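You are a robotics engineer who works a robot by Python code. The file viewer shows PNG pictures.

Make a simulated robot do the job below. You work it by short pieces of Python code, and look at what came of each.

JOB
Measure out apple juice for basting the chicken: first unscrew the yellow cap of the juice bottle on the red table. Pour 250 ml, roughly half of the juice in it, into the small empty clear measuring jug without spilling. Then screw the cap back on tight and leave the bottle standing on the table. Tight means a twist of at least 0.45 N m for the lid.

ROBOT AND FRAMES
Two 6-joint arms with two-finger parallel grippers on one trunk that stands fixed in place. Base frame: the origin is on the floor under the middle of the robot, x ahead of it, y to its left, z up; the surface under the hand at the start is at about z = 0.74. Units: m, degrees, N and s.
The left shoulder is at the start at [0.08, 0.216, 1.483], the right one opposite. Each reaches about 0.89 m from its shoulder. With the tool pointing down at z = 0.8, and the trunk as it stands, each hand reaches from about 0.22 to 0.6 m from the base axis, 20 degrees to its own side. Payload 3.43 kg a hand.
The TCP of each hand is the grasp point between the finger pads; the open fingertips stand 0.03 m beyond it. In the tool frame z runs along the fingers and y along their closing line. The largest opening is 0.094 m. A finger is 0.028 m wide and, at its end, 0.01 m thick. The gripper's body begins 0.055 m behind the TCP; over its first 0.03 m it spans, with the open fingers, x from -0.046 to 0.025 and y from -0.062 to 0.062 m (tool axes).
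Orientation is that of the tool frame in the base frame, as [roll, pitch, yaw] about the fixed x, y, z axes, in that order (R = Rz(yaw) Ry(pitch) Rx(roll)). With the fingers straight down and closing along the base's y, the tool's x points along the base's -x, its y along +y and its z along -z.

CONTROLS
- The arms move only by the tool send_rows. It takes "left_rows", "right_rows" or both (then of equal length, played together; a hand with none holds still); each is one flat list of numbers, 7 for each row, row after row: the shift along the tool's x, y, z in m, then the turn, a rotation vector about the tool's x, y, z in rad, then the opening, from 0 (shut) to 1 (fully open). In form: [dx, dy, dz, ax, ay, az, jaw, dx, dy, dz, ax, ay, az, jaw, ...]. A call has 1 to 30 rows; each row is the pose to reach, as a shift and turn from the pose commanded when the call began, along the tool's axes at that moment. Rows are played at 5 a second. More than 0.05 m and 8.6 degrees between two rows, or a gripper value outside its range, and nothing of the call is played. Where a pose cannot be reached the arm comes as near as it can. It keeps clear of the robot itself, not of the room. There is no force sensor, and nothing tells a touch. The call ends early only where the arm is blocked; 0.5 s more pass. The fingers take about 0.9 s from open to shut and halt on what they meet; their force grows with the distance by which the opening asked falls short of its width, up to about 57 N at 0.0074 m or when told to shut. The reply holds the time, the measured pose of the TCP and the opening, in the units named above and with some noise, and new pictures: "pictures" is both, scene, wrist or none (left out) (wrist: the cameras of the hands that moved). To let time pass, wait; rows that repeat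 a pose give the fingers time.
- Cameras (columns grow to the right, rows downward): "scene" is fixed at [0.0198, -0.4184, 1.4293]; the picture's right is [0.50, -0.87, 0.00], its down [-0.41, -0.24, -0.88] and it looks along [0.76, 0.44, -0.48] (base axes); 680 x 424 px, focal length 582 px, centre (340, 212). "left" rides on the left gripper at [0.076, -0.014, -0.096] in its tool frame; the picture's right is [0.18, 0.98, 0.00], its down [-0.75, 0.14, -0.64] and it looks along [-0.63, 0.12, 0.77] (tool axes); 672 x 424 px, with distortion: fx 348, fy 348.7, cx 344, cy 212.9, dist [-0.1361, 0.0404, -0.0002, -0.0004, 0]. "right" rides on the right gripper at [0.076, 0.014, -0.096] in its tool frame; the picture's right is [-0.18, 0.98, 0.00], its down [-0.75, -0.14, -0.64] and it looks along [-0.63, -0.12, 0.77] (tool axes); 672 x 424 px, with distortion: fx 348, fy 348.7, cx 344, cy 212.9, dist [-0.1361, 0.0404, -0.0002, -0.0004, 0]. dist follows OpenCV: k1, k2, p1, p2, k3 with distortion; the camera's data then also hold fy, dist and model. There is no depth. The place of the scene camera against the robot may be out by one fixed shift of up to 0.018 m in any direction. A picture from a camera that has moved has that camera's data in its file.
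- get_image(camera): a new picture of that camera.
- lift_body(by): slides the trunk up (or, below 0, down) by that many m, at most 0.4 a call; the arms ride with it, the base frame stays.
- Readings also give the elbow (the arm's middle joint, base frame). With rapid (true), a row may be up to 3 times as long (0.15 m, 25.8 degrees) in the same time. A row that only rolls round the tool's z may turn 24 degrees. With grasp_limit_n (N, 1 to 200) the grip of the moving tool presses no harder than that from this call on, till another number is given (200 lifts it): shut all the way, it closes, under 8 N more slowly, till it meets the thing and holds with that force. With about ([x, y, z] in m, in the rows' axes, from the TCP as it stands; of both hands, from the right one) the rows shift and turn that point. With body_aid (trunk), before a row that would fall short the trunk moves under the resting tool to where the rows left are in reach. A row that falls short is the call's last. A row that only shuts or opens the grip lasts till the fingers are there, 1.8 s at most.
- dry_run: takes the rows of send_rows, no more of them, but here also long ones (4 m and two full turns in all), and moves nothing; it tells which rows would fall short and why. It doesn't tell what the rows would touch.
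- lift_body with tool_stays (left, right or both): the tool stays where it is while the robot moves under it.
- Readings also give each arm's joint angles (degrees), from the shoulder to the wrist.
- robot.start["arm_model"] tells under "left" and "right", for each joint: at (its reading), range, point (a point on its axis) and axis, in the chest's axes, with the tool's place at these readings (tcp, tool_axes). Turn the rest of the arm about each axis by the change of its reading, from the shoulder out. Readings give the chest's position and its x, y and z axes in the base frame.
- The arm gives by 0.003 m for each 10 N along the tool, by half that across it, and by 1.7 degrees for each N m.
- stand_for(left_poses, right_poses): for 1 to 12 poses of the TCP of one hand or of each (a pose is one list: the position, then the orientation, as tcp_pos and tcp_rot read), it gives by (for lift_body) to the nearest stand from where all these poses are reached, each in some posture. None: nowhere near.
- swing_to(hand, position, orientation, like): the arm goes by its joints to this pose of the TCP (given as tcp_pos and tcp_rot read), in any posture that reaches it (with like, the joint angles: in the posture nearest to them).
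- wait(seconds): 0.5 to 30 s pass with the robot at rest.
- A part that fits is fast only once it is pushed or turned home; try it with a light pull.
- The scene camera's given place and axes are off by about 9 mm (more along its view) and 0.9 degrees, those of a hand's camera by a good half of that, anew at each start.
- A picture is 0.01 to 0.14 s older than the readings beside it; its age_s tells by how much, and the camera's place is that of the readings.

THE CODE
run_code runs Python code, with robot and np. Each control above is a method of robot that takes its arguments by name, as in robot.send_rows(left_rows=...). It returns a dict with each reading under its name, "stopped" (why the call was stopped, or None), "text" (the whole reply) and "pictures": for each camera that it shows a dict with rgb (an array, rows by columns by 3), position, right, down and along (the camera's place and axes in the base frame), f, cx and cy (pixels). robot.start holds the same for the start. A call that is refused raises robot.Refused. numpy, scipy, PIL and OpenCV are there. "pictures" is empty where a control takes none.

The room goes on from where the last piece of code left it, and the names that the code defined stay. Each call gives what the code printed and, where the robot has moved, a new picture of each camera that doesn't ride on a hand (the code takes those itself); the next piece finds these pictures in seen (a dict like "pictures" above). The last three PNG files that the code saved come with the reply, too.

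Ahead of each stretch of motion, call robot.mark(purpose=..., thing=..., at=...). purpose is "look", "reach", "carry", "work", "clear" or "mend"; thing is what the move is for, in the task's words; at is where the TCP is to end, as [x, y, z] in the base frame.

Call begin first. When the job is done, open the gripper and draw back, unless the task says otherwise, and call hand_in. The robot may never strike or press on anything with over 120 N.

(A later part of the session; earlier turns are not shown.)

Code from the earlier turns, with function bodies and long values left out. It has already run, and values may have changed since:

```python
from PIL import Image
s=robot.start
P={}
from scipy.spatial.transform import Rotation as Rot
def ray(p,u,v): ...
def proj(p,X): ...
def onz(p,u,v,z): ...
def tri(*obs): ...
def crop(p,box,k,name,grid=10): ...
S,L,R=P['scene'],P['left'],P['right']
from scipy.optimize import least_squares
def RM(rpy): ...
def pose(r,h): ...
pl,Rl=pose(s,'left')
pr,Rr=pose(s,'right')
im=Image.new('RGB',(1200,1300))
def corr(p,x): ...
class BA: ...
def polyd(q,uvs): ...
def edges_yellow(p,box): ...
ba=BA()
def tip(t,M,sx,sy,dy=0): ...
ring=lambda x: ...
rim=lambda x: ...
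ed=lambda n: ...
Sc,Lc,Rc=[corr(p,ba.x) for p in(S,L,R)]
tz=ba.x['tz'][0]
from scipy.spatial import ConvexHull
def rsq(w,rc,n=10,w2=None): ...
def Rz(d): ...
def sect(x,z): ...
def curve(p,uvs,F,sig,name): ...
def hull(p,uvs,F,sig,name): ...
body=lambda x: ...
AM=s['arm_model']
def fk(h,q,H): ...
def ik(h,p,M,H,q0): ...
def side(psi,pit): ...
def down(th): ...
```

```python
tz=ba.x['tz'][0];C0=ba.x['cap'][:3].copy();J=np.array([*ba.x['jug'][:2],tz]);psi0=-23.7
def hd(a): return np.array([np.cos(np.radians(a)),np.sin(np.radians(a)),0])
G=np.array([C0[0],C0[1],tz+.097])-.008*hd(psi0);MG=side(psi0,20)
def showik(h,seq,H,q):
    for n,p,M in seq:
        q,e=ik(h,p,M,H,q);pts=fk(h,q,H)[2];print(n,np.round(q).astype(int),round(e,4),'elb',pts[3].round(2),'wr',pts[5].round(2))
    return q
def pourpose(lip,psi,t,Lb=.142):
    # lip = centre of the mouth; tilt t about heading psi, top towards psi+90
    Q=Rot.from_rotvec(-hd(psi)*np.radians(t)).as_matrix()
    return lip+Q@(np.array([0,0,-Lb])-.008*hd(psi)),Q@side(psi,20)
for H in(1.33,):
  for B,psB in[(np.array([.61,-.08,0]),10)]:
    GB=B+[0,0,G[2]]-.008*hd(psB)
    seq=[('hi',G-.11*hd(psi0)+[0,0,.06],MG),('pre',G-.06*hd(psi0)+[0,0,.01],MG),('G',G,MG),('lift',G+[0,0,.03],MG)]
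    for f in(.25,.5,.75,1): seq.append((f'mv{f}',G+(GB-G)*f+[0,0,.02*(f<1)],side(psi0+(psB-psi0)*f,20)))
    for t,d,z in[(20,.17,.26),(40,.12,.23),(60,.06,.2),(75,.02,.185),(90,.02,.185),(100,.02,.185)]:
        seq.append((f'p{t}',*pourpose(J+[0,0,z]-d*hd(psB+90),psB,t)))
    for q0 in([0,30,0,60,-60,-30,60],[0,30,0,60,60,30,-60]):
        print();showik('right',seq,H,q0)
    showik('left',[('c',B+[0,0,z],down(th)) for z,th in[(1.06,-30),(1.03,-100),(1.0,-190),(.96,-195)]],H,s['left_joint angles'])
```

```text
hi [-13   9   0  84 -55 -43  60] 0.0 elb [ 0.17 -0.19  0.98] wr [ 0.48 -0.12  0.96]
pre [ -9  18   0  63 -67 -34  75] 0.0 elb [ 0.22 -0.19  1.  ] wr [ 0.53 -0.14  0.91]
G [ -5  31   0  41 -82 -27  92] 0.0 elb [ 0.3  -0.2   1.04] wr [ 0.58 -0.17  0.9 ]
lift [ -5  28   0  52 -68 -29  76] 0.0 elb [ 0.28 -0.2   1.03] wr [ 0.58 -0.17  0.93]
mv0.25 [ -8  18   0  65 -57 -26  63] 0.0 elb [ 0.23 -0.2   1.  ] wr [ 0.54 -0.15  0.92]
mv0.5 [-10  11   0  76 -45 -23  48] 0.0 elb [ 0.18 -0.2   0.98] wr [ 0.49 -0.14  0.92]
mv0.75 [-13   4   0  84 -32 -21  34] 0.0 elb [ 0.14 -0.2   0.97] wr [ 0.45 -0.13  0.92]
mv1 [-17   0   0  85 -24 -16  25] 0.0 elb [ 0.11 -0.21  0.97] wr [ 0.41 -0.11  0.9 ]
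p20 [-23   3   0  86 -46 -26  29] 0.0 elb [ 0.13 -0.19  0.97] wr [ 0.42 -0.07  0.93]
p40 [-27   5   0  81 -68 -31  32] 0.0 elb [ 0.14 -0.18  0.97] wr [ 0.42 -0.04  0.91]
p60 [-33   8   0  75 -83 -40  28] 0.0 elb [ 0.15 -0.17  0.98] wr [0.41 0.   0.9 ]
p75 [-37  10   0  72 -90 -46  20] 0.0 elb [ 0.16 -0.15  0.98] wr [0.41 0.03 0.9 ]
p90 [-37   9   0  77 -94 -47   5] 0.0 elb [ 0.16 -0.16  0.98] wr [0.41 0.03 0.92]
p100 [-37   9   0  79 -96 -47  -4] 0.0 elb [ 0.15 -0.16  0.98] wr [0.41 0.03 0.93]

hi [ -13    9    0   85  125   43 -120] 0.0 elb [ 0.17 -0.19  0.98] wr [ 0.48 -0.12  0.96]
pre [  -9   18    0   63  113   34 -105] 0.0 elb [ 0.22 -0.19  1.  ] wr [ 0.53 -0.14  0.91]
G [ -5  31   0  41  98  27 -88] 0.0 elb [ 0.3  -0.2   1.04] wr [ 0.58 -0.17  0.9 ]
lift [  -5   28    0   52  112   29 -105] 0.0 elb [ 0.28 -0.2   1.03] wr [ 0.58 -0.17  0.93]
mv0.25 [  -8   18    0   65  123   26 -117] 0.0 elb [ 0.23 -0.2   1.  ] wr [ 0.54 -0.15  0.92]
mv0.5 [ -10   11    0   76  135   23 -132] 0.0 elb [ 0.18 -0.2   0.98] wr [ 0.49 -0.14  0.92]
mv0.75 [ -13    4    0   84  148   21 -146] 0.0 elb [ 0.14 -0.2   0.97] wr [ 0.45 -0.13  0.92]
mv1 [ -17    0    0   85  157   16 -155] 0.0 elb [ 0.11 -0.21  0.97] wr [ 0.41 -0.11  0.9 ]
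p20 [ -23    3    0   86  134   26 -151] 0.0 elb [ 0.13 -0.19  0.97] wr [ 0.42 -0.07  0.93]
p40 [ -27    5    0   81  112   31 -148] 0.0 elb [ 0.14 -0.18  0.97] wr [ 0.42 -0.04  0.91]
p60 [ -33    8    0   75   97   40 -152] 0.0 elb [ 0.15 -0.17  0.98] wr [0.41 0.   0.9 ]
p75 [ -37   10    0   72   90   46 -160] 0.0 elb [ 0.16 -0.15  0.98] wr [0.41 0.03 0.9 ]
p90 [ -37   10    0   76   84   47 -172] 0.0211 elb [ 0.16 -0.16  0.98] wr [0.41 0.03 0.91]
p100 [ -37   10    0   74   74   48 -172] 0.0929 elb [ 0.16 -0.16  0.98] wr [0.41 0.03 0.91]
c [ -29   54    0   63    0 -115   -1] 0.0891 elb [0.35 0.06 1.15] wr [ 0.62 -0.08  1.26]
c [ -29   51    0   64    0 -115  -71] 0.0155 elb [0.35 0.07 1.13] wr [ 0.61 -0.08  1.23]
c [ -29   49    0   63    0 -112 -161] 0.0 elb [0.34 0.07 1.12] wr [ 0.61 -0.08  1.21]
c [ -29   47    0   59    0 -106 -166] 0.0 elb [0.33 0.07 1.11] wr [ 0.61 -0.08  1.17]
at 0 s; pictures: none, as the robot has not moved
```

```python
from scipy.spatial.transform import Slerp
from scipy.interpolate import CubicSpline
cmd={'left':[pl.copy(),Rl.copy(),1.],'right':[pr.copy(),Rr.copy(),1.]}
def ease(n,a=.25):
    t=np.linspace(0,1,2001);v=np.minimum(1,np.minimum(t,1-t)/a);c=np.cumsum(v);c=(c-c[0])/(c[-1]-c[0])
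    return np.interp(np.arange(1,n+1)/n,t,c)
def mkrows(h,poses):
    p0,M0,_=cmd[h];o=[]
    for p,M,j in poses: o+=[*(M0.T@(p-p0)),*Rot.from_matrix(M0.T@M).as_rotvec(),float(j)]
    return [float(v) for v in o]
def steps(h,poses):
    a=[cmd[h]]+list(poses)
    return round(max(np.linalg.norm(a[i+1][0]-a[i][0]) for i in range(len(poses))),4),round(max(np.degrees(Rot.from_matrix(a[i][1].T@a[i+1][1]).magnitude()) for i in range(len(poses))),1)
def lin(h,p,M,j,n,a=.25):
    p0,M0,j0=cmd[h];rv=Rot.from_matrix(M@M0.T).as_rotvec()
    return [(p0+(p-p0)*f,Rot.from_rotvec(rv*f).as_matrix()@M0,j) for f in ease(n,a)]
def err(r,h):
    p,M=pose(r,h);return (p-cmd[h][0])*1000,np.degrees(Rot.from_matrix(M@cmd[h][1].T).as_rotvec())
def rep(r):
    print('t',r['clock'],'stopped',r['stopped'],'chest',r['chest position'])
    for h in('left','right'):
        e=err(r,h);print(h,r[h+'_tcp_pos'],r[h+'_tcp_rot'],'w',r[h+'_gripper_width'],'q',r[h+'_joint angles'],'err mm',e[0].round(1),'deg',e[1].round(2))
def go(left=None,right=None,dry=False,quiet=False,**kw):
    global last
    a={h+'_rows':mkrows(h,v) for h,v in(('left',left),('right',right)) if v}
    if dry:
        print({h:steps(h,v) for h,v in(('left',left),('right',right)) if v});print(robot.dry_run(**a)['text']);return
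    r=robot.send_rows(**a,**kw)
    for h,v in(('left',left),('right',right)):
        if v: cmd[h]=[np.array(v[-1][0]),np.array(v[-1][1]),v[-1][2]]
    last=r
    if not quiet: rep(r)
    if r['stopped'] or 'short' in r['text']: print(r['text'])
    return r
def snap(c,name=None,k=2):
    r=robot.get_image(camera=c);p=r['pictures'][c];p['cam']=c;p['r']={a:b for a,b in r.items() if a!='pictures'}
    if name: im=Image.fromarray(p['rgb']);im.resize((im.width*k,im.height*k),Image.LANCZOS).save(name)
    return p
DH=np.array([0,0,.14]);B=np.array([.625,-.09,0])
showik('right',[('G',G,MG),('B',B+[0,0,G[2]]-.008*hd(0),side(0,20))],1.343,[0,30,0,60,-60,-30,60])
showik('left',[('w',np.array([.69,.06,1.05]),down(-75))]+[('c',B+[0,0,z],down(th)) for z,th in[(1.06,-130),(1.03,-160),(.96,-195)]],1.343,s['left_joint angles'])
pre=G-.115*MG[:,2]
rr=lin('right',pre+DH,MG,1,13);ll=lin('left',np.array([.69,.06,1.05])+DH,down(-75),1,13)
go(ll,rr,dry=True)
```

```text
G [ -5  33   0  34 -90 -27 101] 0.0 elb [ 0.31 -0.19  1.06] wr [ 0.58 -0.17  0.9 ]
B [-20   3   0  79 -56 -23  61] 0.0 elb [ 0.13 -0.2   0.98] wr [ 0.42 -0.09  0.9 ]
w [ -14   56    0   56    0 -112  -61] 0.0 elb [0.39 0.14 1.17] wr [0.69 0.06 1.26]
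c [ -29   56    0   58    0 -114 -101] 0.0 elb [0.36 0.06 1.17] wr [ 0.63 -0.09  1.27]
c [ -29   54    0   56    0 -110 -131] 0.0 elb [0.35 0.06 1.16] wr [ 0.63 -0.09  1.24]
c [ -29   51    0   49    0 -100 -166] 0.0 elb [0.35 0.07 1.14] wr [ 0.63 -0.09  1.17]
{'left': (np.float64(0.0176), np.float64(7.7)), 'right': (np.float64(0.0158), np.float64(7.5))}
every row is in reach
at 0 s; pictures: scene
```

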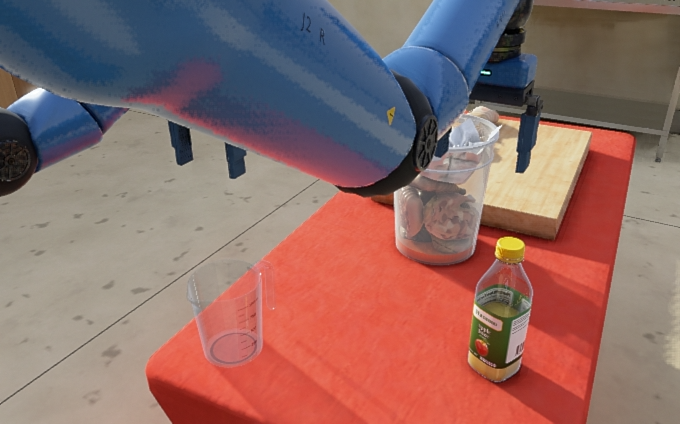

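```python
def avg(c,n=6):
    ps=[snap(c) for _ in range(n)];p=dict(ps[-1]);p['rgb']=np.mean([q['rgb'] for q in ps],0).round().astype(np.uint8)
    for k in('position','right','down','along'): p[k]=np.mean([q[k] for q in ps],0)
    return p
S0=avg('scene',8);crop(S0,(225,285,270,365),12,'a.png')
robot.mark(purpose='reach',thing='juice bottle',at=[float(v) for v in G])
go(ll,rr)
R1=snap('right');L1=snap('left')
r=robot.lift_body(by=-.14)
for h in cmd: cmd[h][0]=cmd[h][0]-DH
rep(r)
R2=snap('right','b.png');L2=snap('left','c.png')
```

```text
t 3.1 stopped None chest [0.0005, -0.0011, 1.4826]
left [0.6904, 0.0611, 1.1904] [179.9, 0.1, 104.9] w 0.0941 q [-14.3, 56.0, 0.0, 56.1, -0.1, -112.0, -60.9] err mm [0.4 1.1 0.4] deg [-0.07 -0.12 -0.1 ]
right [0.6608, -0.2035, 1.0099] [-179.1, 69.7, 157.2] w 0.0941 q [-12.6, 9.8, 0.0, 77.6, -60.8, -39.6, 67.9] err mm [-1.1 -0.5 -0.9] deg [-0.17  0.4   0.06]
t 5.4 stopped None chest [-0.0, -0.0007, 1.3433]
left [0.6905, 0.0598, 1.0512] [179.9, -0.1, 104.9] w 0.0941 q [-14.3, 56.1, 0.0, 56.0, 0.0, -112.0, -60.8] err mm [ 0.5 -0.2  1.2] deg [ 0.12 -0.07 -0.1 ]
right [0.6607, -0.2024, 0.8712] [179.7, 70.1, 156.1] w 0.0941 q [-12.5, 9.8, 0.0, 77.6, -61.2, -39.2, 68.7] err mm [-1.2  0.6  0.4] deg [ 0.05 -0.13  0.08]
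at 5 s; pictures: scene, a.png, b.png, c.png
```

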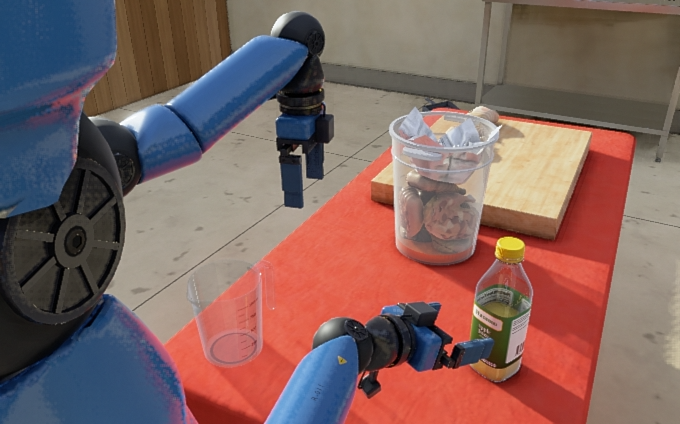

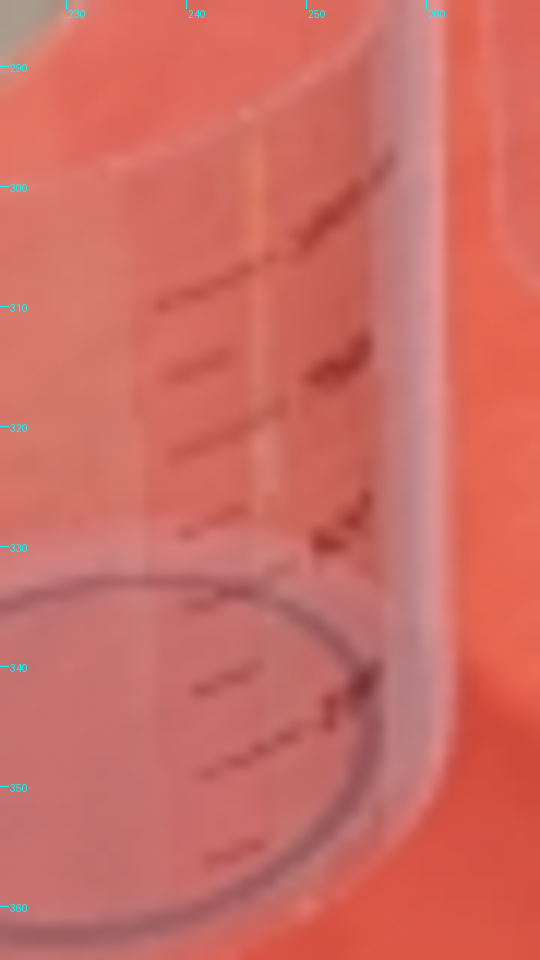

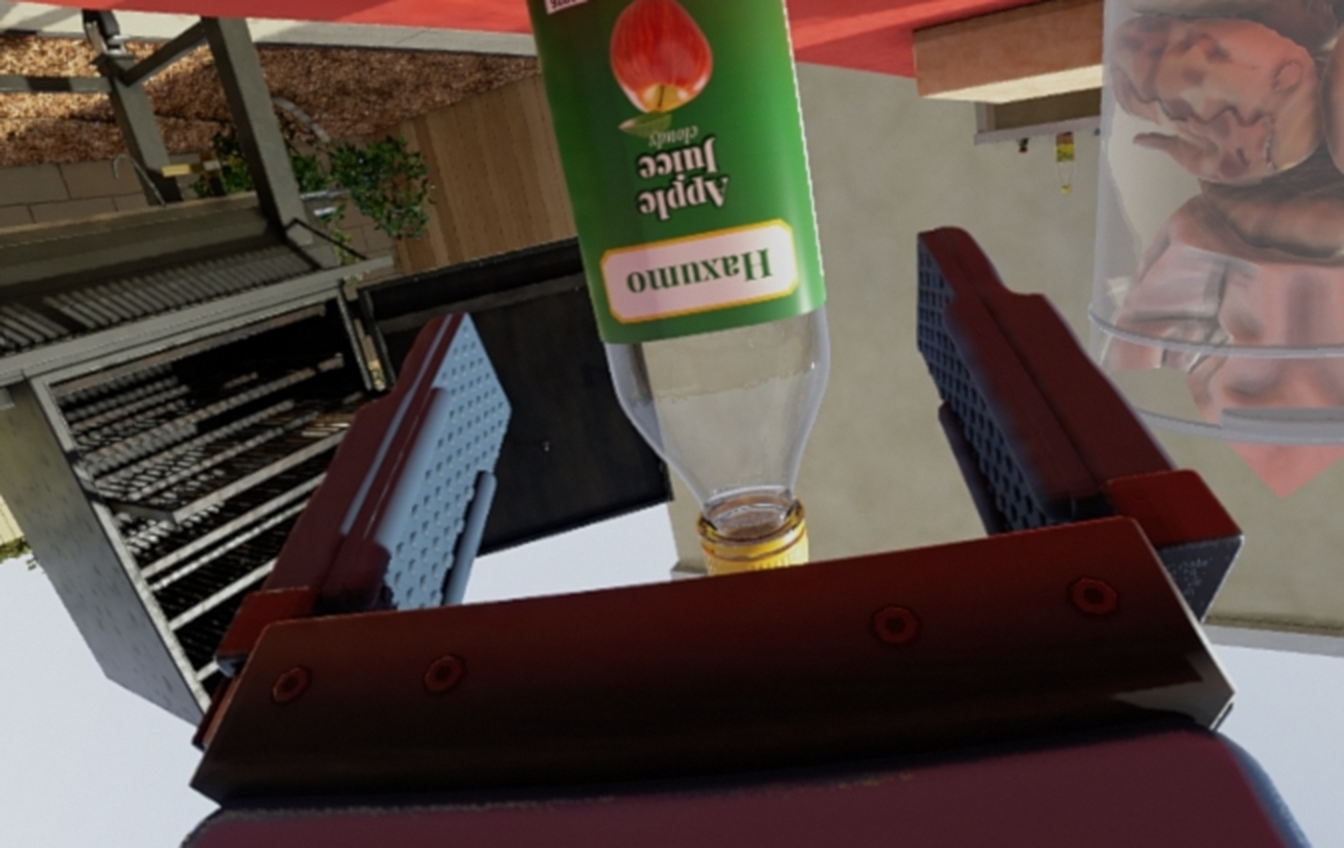

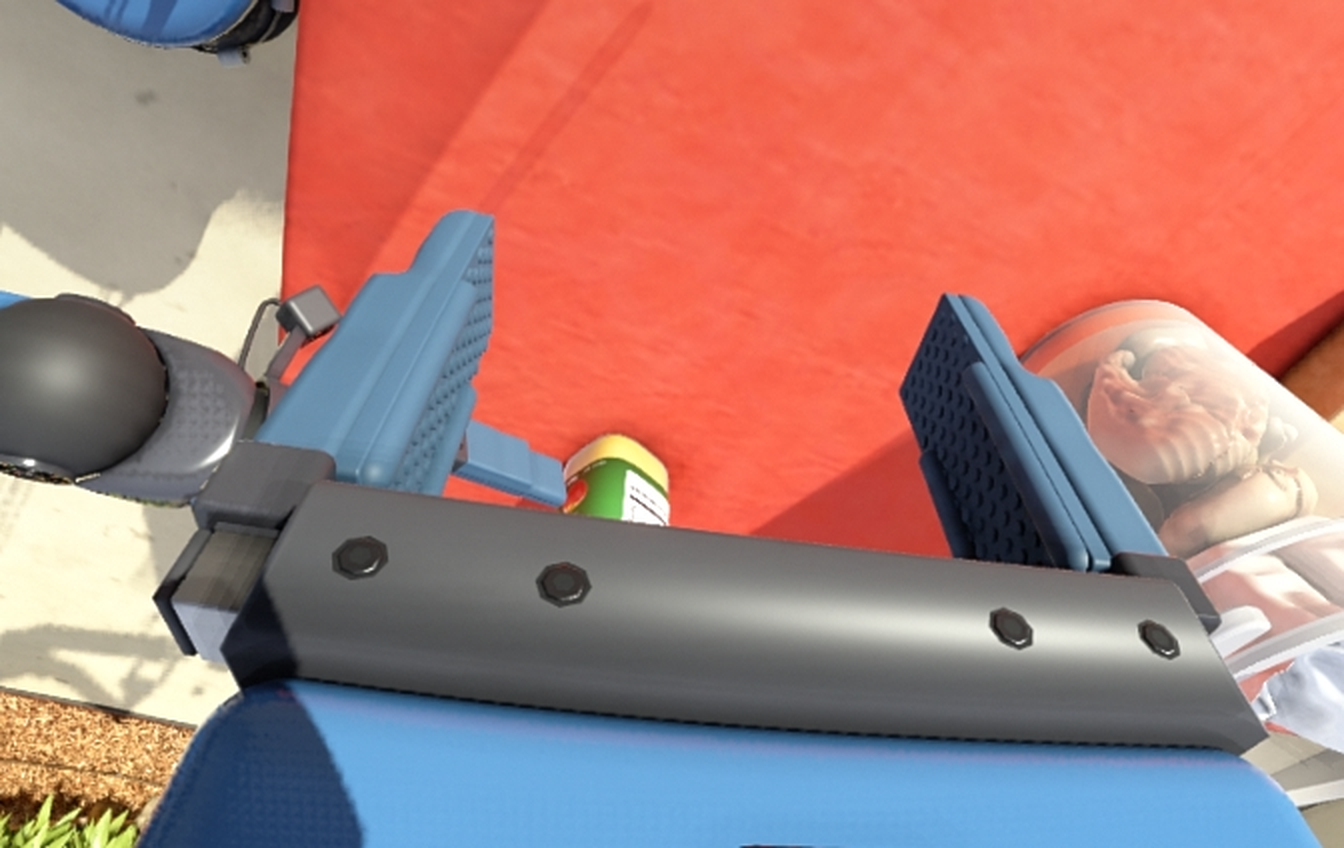

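```python
from PIL import ImageDraw
def over(p,box,k,curves,name=None,pts=()):
    im=crop(p,box,k,None);d=ImageDraw.Draw(im);q=corr(p,ba.x)
    for c in curves:
        uv=(proj(q,c)-box[:2]+.5)*k;d.line([tuple(v) for v in uv],fill=(0,255,255),width=1)
    for c in pts:
        u,v=((proj(q,c)-box[:2]+.5)*k)[0];d.line([u-5,v,u+5,v],fill='magenta');d.line([u,v-5,u,v+5],fill='magenta')
    if name: im.save(name)
    return im
def circle(c,r,M=np.eye(3)):
    a=np.linspace(0,2*np.pi,73);return np.array(c)+r*np.stack([np.cos(a),np.sin(a),0*a],1)@M.T
x=ba.x;cv=[sect(x,z) for z in(.0,x['hs'][0],x['hs'][1])]+[circle(x['cap'][:3],x['cap'][3])]
over(R2,(250,0,440,300),4,cv,'a.png',[x['apple']]);over(R1,(200,0,480,300),4,cv,'b.png',[x['apple']]);over(L2,(260,200,360,280),8,cv,'c.png',[x['apple']])
for uv in[(148,30),(140,160)]: print(onz(corr(L2,x),*uv,tz))
```

```text
[ 0.482  -0.0385  0.7345]
[ 0.4918 -0.2238  0.7345]
at 5 s; pictures: a.png, b.png, c.png
```

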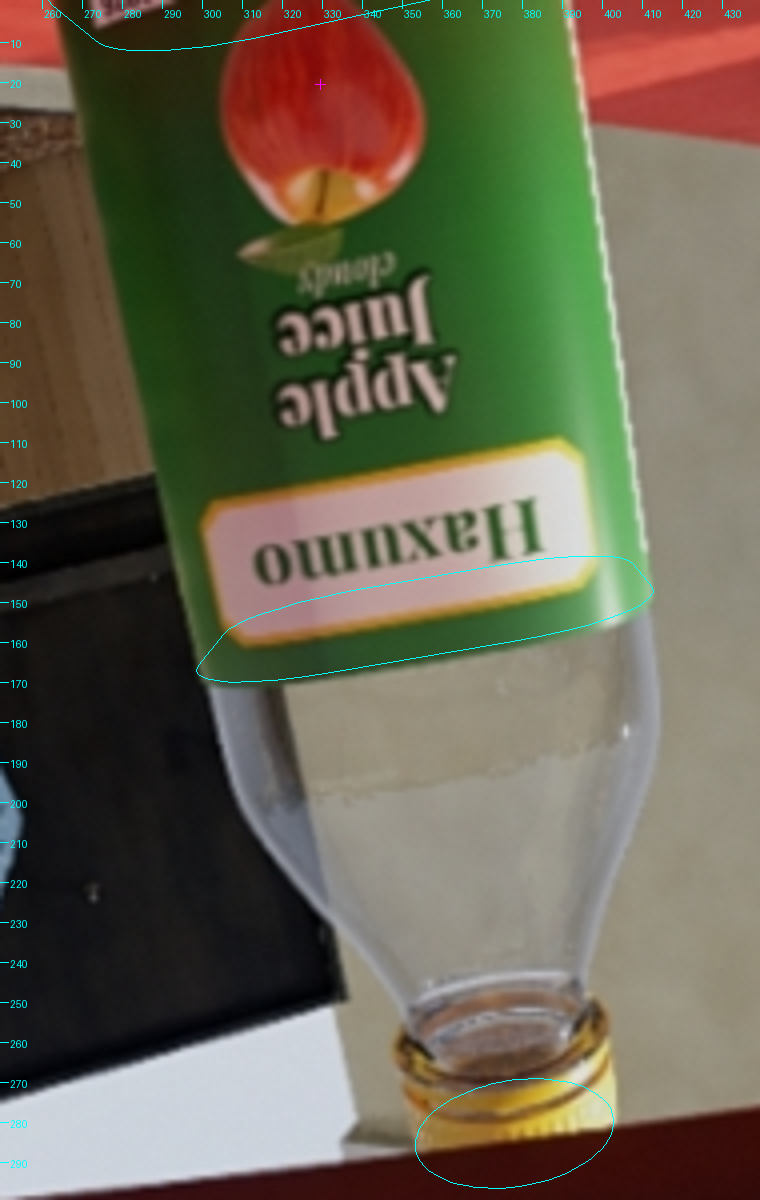

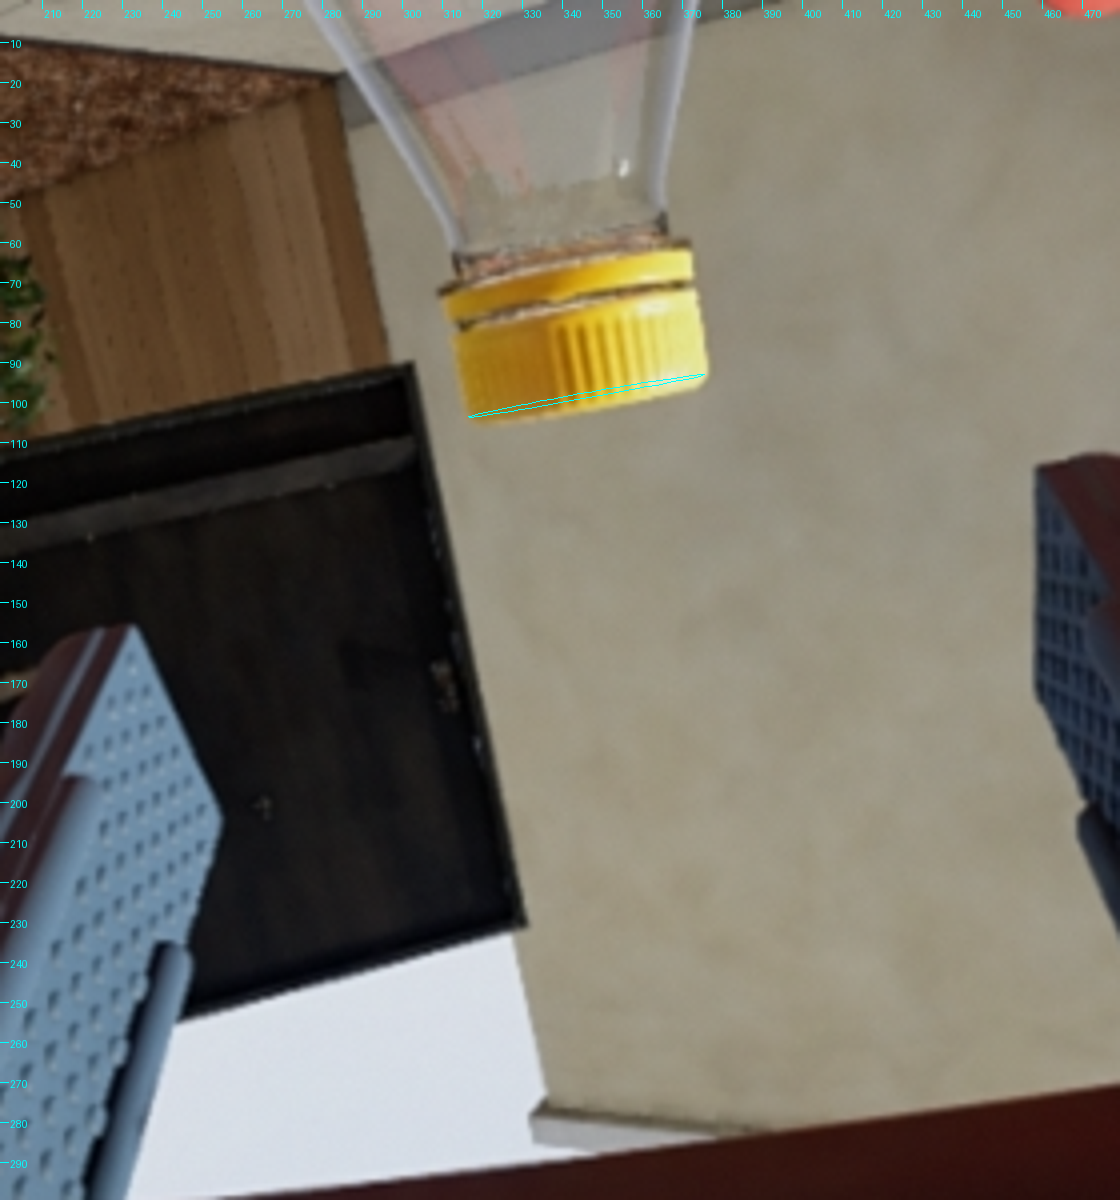

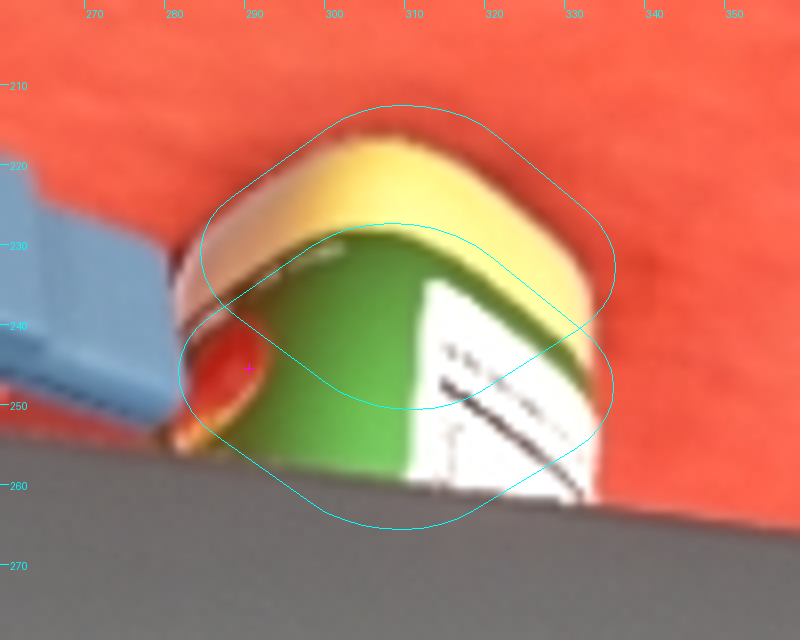

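```python
ba.var('caph',[.015,.024],.01)
def cyl(c,r,h,M=np.eye(3)): return np.vstack([circle(c,r,M),circle(np.array(c)-M[:,2]*h,r,M)])
hull(R1,[(313.5,86),(315.5,100),(374,76),(376.3,91),(330,104.5),(348,101.3),(366,97.3)],lambda x:cyl(x['cap'][:3],x['cap'][3]+.0003,x['caph'][0]),.8,'capR1')
ba.circ(R1,[(320,81),(342,75.8),(364,72)],lambda x:(x['cap'][:3]-[0,0,x['caph'][0]],x['cap'][3]),.8,'caplow')
hull(R2,[(266,10),(279,70),(291,125),(301,167),(393.5,10),(401.5,70),(408,120),(411.5,148)],body,1,'silR2')
curve(R2,[(310,171),(330,169.5),(360,164.7),(390,159)],lambda x:sect(x,x['hs'][1]),1,'ltR2')
ba.pt(R2,(330,23),lambda x:x['apple'],4,'apple')
curve(L2,[(290,235.5),(305,228.6),(315,230.5),(328,241.5)],lambda x:sect(x,x['hs'][0]),.7,'lbL2')
hull(L2,[(334,245),(334.3,257),(308,216.3),(292,223),(325,225)],body,.7,'silL2')
ba.f=[f for f in ba.f if f[0]!='liqR']
ba.solve()
tz=ba.x['tz'][0];C0=ba.x['cap'][:3].copy();J=np.array([*ba.x['jug'][:2],tz]);psi0=ba.x['bot'][3]*100
```

```text
scene [-0.0073  0.0009  0.0002 -0.0005 -0.0209  0.0089] +- [0.0039 0.004  0.002  0.0044 0.0041 0.002 ]
left [-0.0072  0.005  -0.0029  0.007   0.0055  0.002 ] +- [0.0004 0.0007 0.0012 0.002  0.0018 0.0015]
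right [-0.0022 -0.0003 -0.0044  0.0016  0.0086  0.0071] +- [0.0004 0.0007 0.0012 0.0027 0.0021 0.0029]
fin [0.0135 0.0478 0.03  ] +- [0.0002 0.0004 0.0009]
tz [0.736] +- [0.0017]
cap [ 0.7673 -0.2487  0.975   0.0197] +- [0.0006 0.0005 0.0005 0.0002]
apple [ 0.734  -0.2334  0.7929] +- [0.0019 0.0016 0.0018]
jug [0.5861 0.1556 0.0385 0.0587 0.1481] +- [0.0009 0.0005 0.0004 0.0005 0.0013]
le [0.2758 0.3176] +- [0.0025 0.0044]
re [-0.4096 -0.3726] +- [0.0034 0.0033]
bot [ 0.0369  0.0371  0.0239 -0.2449] +- [0.0005 0.0004 0.0013 0.0102]
hs [0.0335 0.1354 0.1592 0.1014 0.0057] +- [0.0017 0.0017 0.0182 0.0024 0.0018]
caph [0.0153 0.024 ] +- [0.0004 0.01  ]
[('Lf', 0.5), ('Lf', 0.8), ('Lf', 0.4), ('Lf', 0.5), ('Rf', 0.3), ('Rf', 0.9), ('Rf', 0.4), ('Rf', 0.3), ('S', 0.2), ('S', 0.2), ('S', 0.3), ('S', 0.4), ('cap', 0.4), ('cap', 0.6), ('capc', 0.2), ('apple', 0.2), ('apple', 0.1), ('apple', 0.1), ('ring', 0.3), ('ring', 0.8), ('rim', 0.6), ('rim', 0.6), ('le', 0.7), ('le', 0.3), ('le', 0.6), ('re', 1.0), ('re', 0.5), ('re', 0.7), ('lb', 0.7), ('lbL', 0.7), ('lt', 0.8), ('ltR', 1.3), ('sil', 0.6), ('silR', 0.6), ('silL', 1.3), ('liqS', 0.4), ('capR1', 0.4), ('caplow', 0.5), ('silR2', 0.5), ('ltR2', 0.2), ('apple', 0.1), ('lbL2', 0.9), ('silL2', 0.7)]
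at 5 s; pictures: none, as the robot has not moved
```

```python
psi0=-24.2
G=np.array([C0[0],C0[1],tz+.096])-.008*hd(psi0);MG=side(psi0,20)
rr=lin('right',G,MG,1,8,.35)
go(right=rr,dry=True)
robot.mark(purpose='reach',thing='juice bottle',at=[float(v) for v in G])
go(right=rr)
R3=snap('right','b.png')
```

```text
{'right': (np.float64(0.0219), np.float64(0.1))}
every row is in reach
t 7.6 stopped None chest [0.0002, -0.0007, 1.3433]
left [0.6906, 0.0599, 1.0489] [179.9, -0.1, 104.9] w 0.0941 q [-14.3, 56.0, 0.0, 56.0, -0.1, -111.9, -60.8] err mm [ 0.6 -0.1 -1.1] deg [ 0.12 -0.07 -0.1 ]
right [0.7577, -0.2457, 0.8299] [179.9, 70.3, 155.7] w 0.0941 q [-5.6, 32.3, 0.0, 35.1, -90.4, -27.8, 101.4] err mm [-2.3 -0.2 -2.1] deg [-0.09 -0.29 -0.01]
at 8 s; pictures: scene, b.png
```

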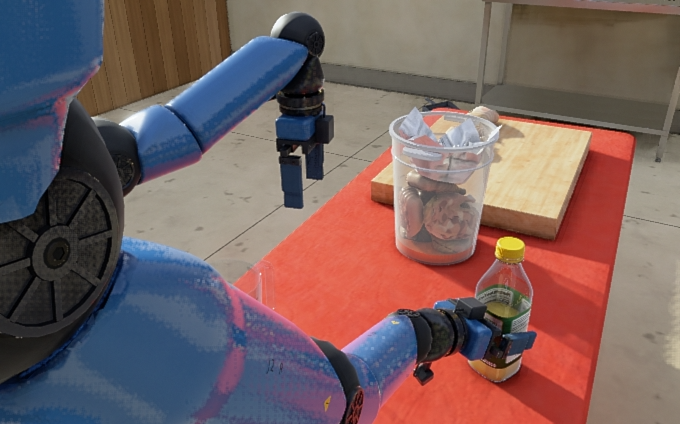

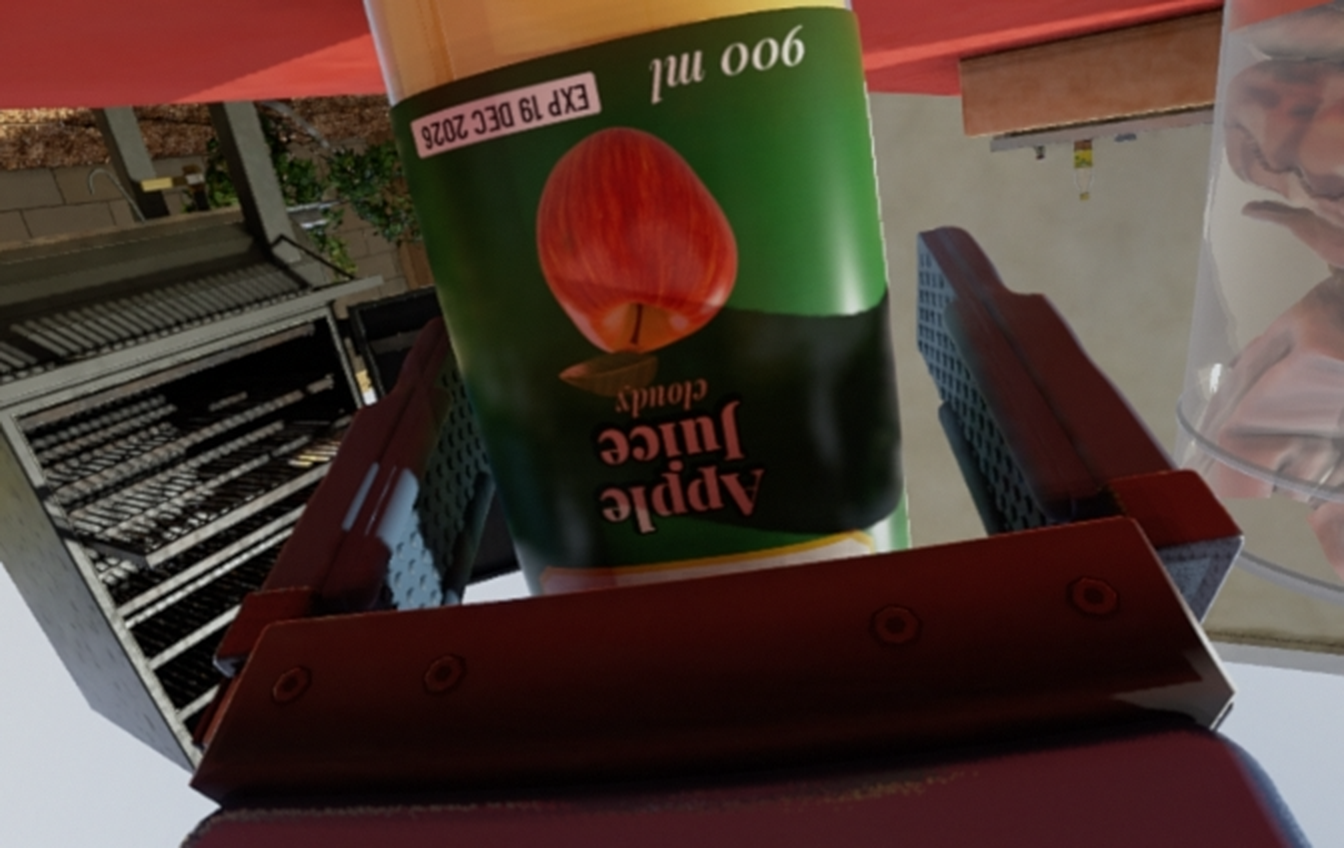

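```python
x=ba.x;cv=[sect(x,z) for z in(.006,x['hs'][0],.07,.1)]
over(R3,(150,0,520,320),3,cv,'a.png',[x['apple']])
p,M=pose(R3['r'],'right');print('bottle axis in tool',M.T@(np.array([C0[0],C0[1],p[2]])-p))
r=go(right=[(G,MG,0)],grasp_limit_n=45)
R4=snap('right','b.png');print(R4['r']['right_gripper_width'])
```

```text
Traceback (most recent call last):
  File "code13", line 4, in <module>
    p,M=pose(R3['r'],'right');print('bottle axis in tool',M.T@(np.array([C0[0],C0[1],p[2]])-p))
        ~~~~^^^^^^^^^^^^^^^^^
  File "code4", line 4, in pose
    def pose(r,h): return np.array(r[h+'_tcp_pos']),RM(r[h+'_tcp_rot'])
                                   ~^^^^^^^^^^^^^^
KeyError: 'right_tcp_pos'
at 8 s; pictures: a.png
```

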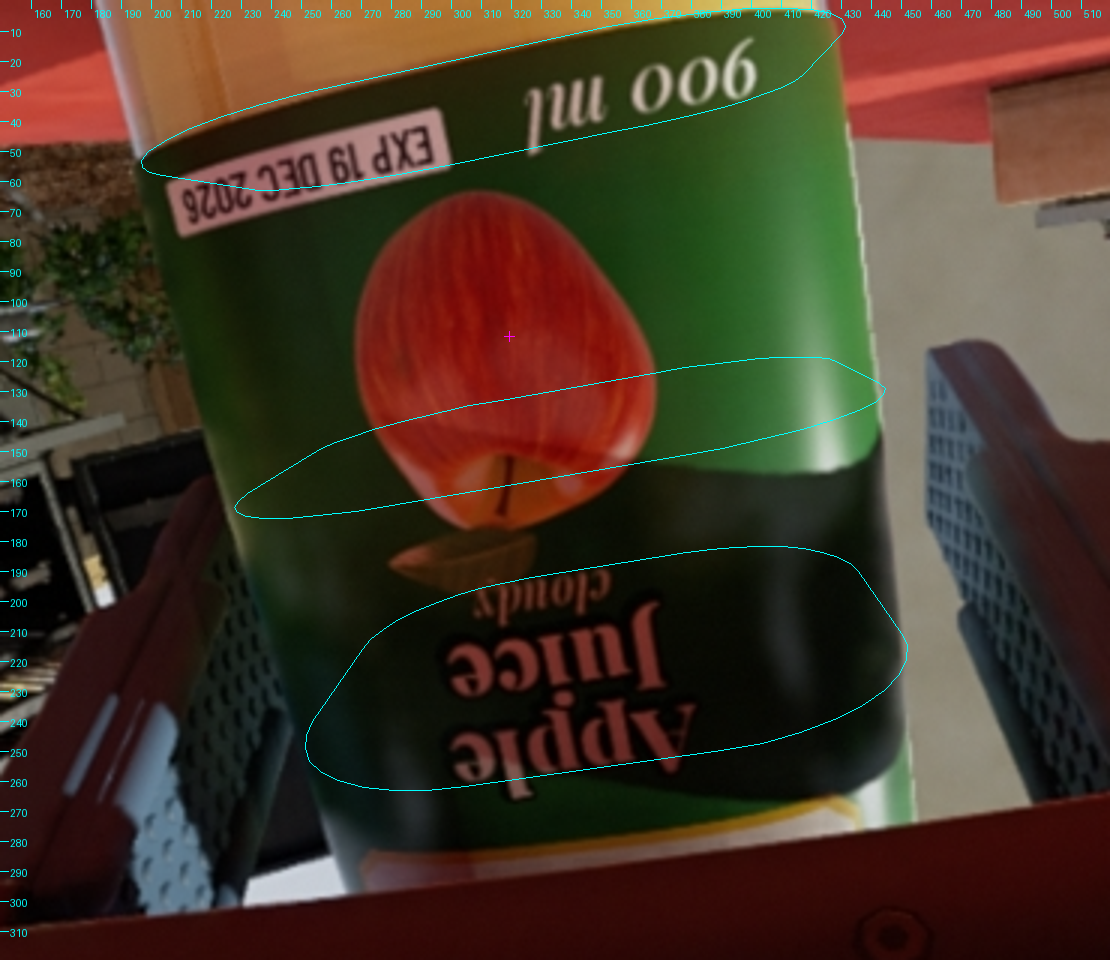

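```python
def camM(p):
    U,_,Vt=np.linalg.svd(np.stack([p['right'],p['down'],p['along']],1));return U@Vt
print(R3['r'])
MT={}
for h,p,(t,M) in[('left',L,(pl,Rl)),('right',R,(pr,Rr))]: MT[h]=(M.T@(p['position']-t),M.T@camM(p));print(MT[h])
def toolof(p):
    c,Q=MT[p['cam']];M=camM(p)@Q.T;return p['position']-M@c,M
p,M=toolof(R3);print(p,'bottle axis in tool',M.T@(np.array([C0[0],C0[1],p[2]])-p))
r=go(right=[(G,MG,0)],grasp_limit_n=45)
R4=snap('right','b.png')
```

```text
{'stopped': None, 'text': 'taken', 'taken': ''}
(array([ 0.0771, -0.014 , -0.0967]), array([[ 0.1846, -0.7532, -0.6313],
       [ 0.9828,  0.1405,  0.1197],
       [-0.0015, -0.6426,  0.7662]]))
(array([ 0.0757,  0.0136, -0.0961]), array([[-0.1848, -0.7534, -0.6311],
       [ 0.9828, -0.1403, -0.1204],
       [ 0.0022, -0.6425,  0.7663]]))
[ 0.7576 -0.243   0.8292] bottle axis in tool [-0.0038 -0.0013  0.0105]
t 8.5 stopped None chest [-0.0001, -0.0009, 1.3433]
left [0.6904, 0.0598, 1.0491] [179.9, -0.1, 104.9] w 0.0941 q [-14.3, 56.0, 0.0, 56.0, -0.1, -111.9, -60.8] err mm [ 0.4 -0.2 -0.9] deg [ 0.12 -0.07 -0.1 ]
right [0.7583, -0.2461, 0.8302] [179.7, 70.2, 155.5] w 0.0765 q [-5.5, 32.5, 0.0, 34.7, -90.6, -27.8, 101.7] err mm [-1.7 -0.6 -1.8] deg [ 0.01 -0.22 -0.02]
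at 9 s; pictures: scene, b.png
```

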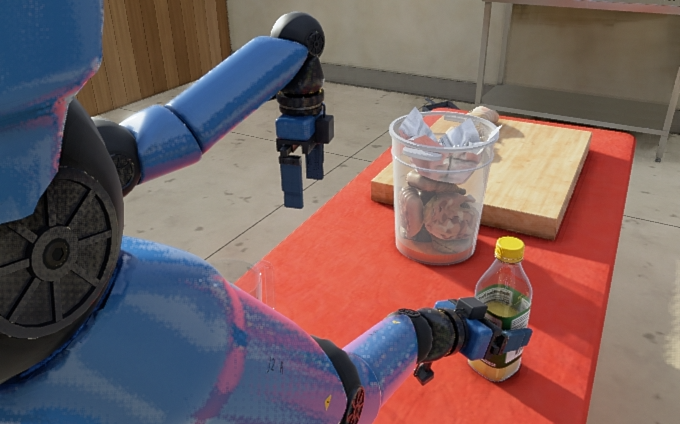

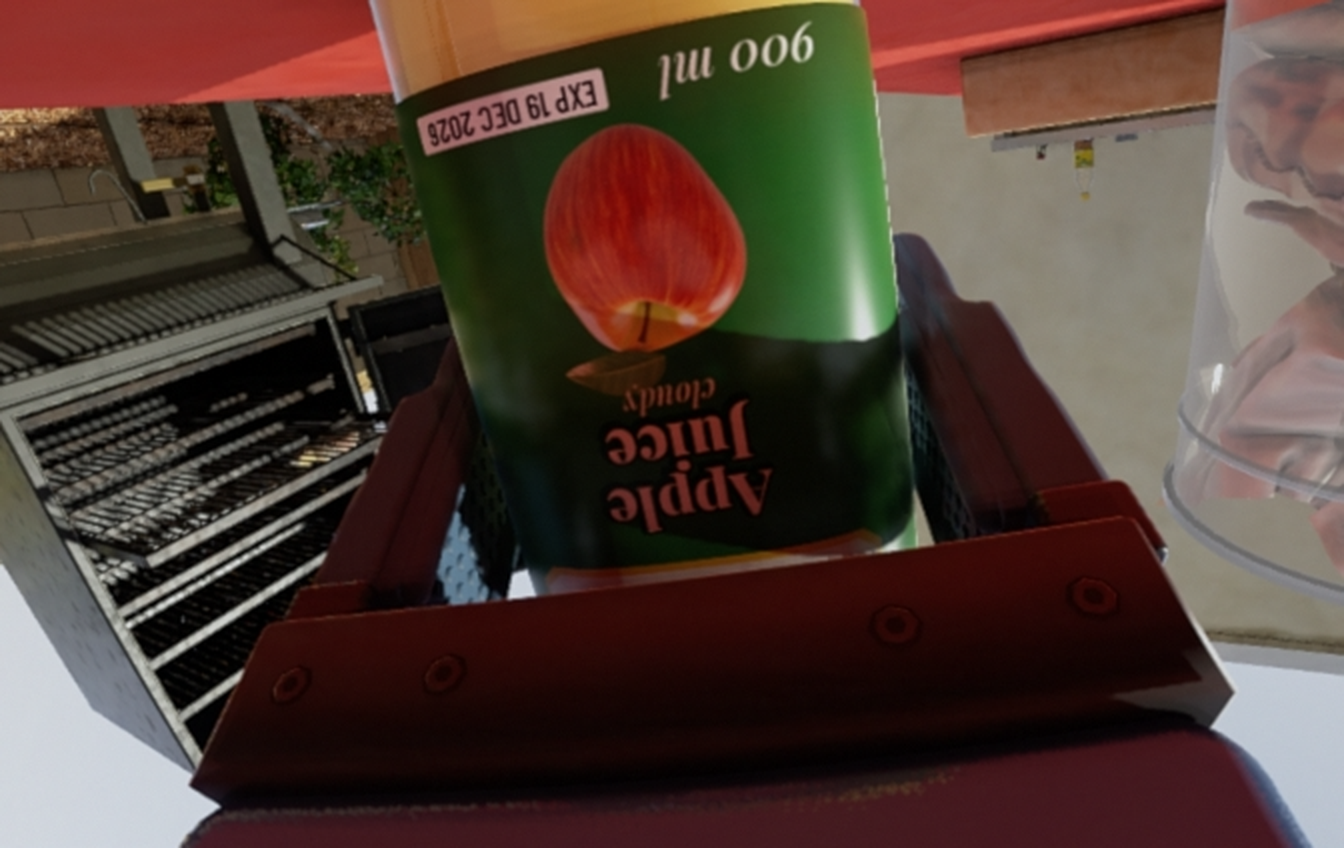

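```python
for h in('left','right'):
    p0,M0=pose(last,h)
    for i in range(4):
        q=snap(h);print(h,M0.T@(q['position']-p0),np.degrees(Rot.from_matrix(camM(q)@(M0@MT[h][1]).T).as_rotvec()),q['position'])
print(last['text'])
```

```text
left [ 0.077  -0.0161 -0.097 ] [-0.1245  0.1084 -0.0938] [0.6549 0.1299 1.1462]
left [ 0.077  -0.0161 -0.097 ] [-0.1245  0.1084 -0.0938] [0.6549 0.1299 1.1462]
left [ 0.077  -0.0161 -0.097 ] [-0.1245  0.1084 -0.0938] [0.6549 0.1299 1.1462]
left [ 0.077  -0.0161 -0.097 ] [-0.1245  0.1084 -0.0938] [0.6549 0.1299 1.1462]
right [ 0.0768  0.0153 -0.097 ] [ 0.0098 -0.0263  0.239 ] [ 0.6576 -0.184   0.7908]
right [ 0.0768  0.0153 -0.097 ] [ 0.0098 -0.0263  0.239 ] [ 0.6576 -0.184   0.7908]
right [ 0.0768  0.0153 -0.097 ] [ 0.0098 -0.0263  0.239 ] [ 0.6576 -0.184   0.7908]
right [ 0.0768  0.0153 -0.097 ] [ 0.0098 -0.0263  0.239 ] [ 0.6576 -0.184   0.7908]
clock: 8.5
left_tcp_pos: [0.6904, 0.0598, 1.0491]
left_tcp_rot: [179.9, -0.1, 104.9]
left_gripper_width: 0.0941
left_joint angles: [-14.3, 56.0, 0.0, 56.0, -0.1, -111.9, -60.8]
left_elbow: [0.393, 0.1363, 1.1709]
right_tcp_pos: [0.7583, -0.2461, 0.8302]
right_tcp_rot: [179.7, 70.2, 155.5]
right_gripper_width: 0.0765
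right_joint angles: [-5.5, 32.5, 0.0, 34.7, -90.6, -27.8, 101.7]
right_elbow: [0.305, -0.1924, 1.0581]
right joints allow a turn about the tool's z of: [70.0, -270.0]
trunk travel left (down, up): [-0.674, 0.166]
chest position: [-0.0001, -0.0009, 1.3433]
chest axes: [[1.0, -0.0001, 0.0], [0.0001, 1.0, 0.0001], [0.0, -0.0001, 1.0]]
at 9 s; pictures: none, as the robot has not moved
```

```python
pg,Mg=pose(last,'right')
bo=Mg.T@(np.array([*(pg[:2]+.0093*hd(psi0)[:2]),tz])-pg);bM=Mg.T@Rz(psi0)   # bottle frame in right tool
def bott(p,M): return p+M@bo,M@bM
def hold(base,Mb): M=Mb@bM.T;return base-M@bo,M
psB=0;GB,MB=hold(B+[0,0,tz-.0003],Rz(psB));print(GB)
n=16;p0,M0,_=cmd['right'];rv=Rot.from_matrix(MB@M0.T).as_rotvec();rr=[]
sm=lambda t:(lambda u:u*u*(3-2*u))(np.clip(t,0,1))
for i in range(1,n+1):
    t=i/n;f=sm((t-.1)/.75);up=.022*sm(t/.25)*(1-sm((t-.65)/.35))
    rr.append((p0+(GB-p0)*f+[0,0,up],Rot.from_rotvec(rv*f).as_matrix()@M0,0))
p0=cmd['left'][0];T=B+[0,0,1.04];ll=[]
for i,e in zip(range(1,n+1),ease(n,.1)):
    t=i/n;f=sm((t-.2)/.8);ll.append((p0+(T-p0)*[f,f,sm((t-.7)/.3)],down(-75-120*e),1))
go(ll,rr,dry=True)
```

```text
[ 0.6157 -0.09    0.8299]
{'left': (np.float64(0.0191), np.float64(8.3)), 'right': (np.float64(0.0264), np.float64(3.0))}
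every row is in reach
at 9 s; pictures: scene
```

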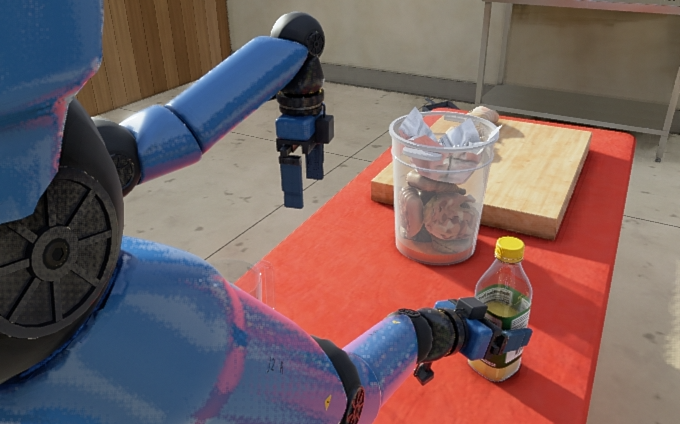

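```python
robot.mark(purpose='carry',thing='juice bottle',at=[float(v) for v in GB])
go(ll,rr)
L3=snap('left','a.png');R5=snap('right','b.png');S3=snap('scene')
b,Mb=bott(*pose(last,'right'));print(b,Mb[:,2],b+Mb[:,2]*(C0[2]-tz))
```

```text
t 12.2 stopped None chest [0.0001, -0.0008, 1.3433]
left [0.6248, -0.0905, 1.0405] [-179.7, -0.1, -14.8] w 0.0941 q [-29.4, 54.4, 0.0, 57.5, -0.3, -111.9, -165.5] err mm [-0.2 -0.5  0.5] deg [ 0.26 -0.17  0.2 ]
right [0.614, -0.0906, 0.829] [-179.6, 70.1, -179.7] w 0.0 q [-20.1, 2.9, 0.0, 78.6, -57.5, -22.6, 62.4] err mm [-1.7 -0.6 -0.9] deg [-0.24  0.1  -0.06]
[ 0.6231 -0.091   0.7348] [0.0017 0.0041 1.    ] [ 0.6236 -0.09    0.9738]
at 12 s; pictures: scene, a.png, b.png
```

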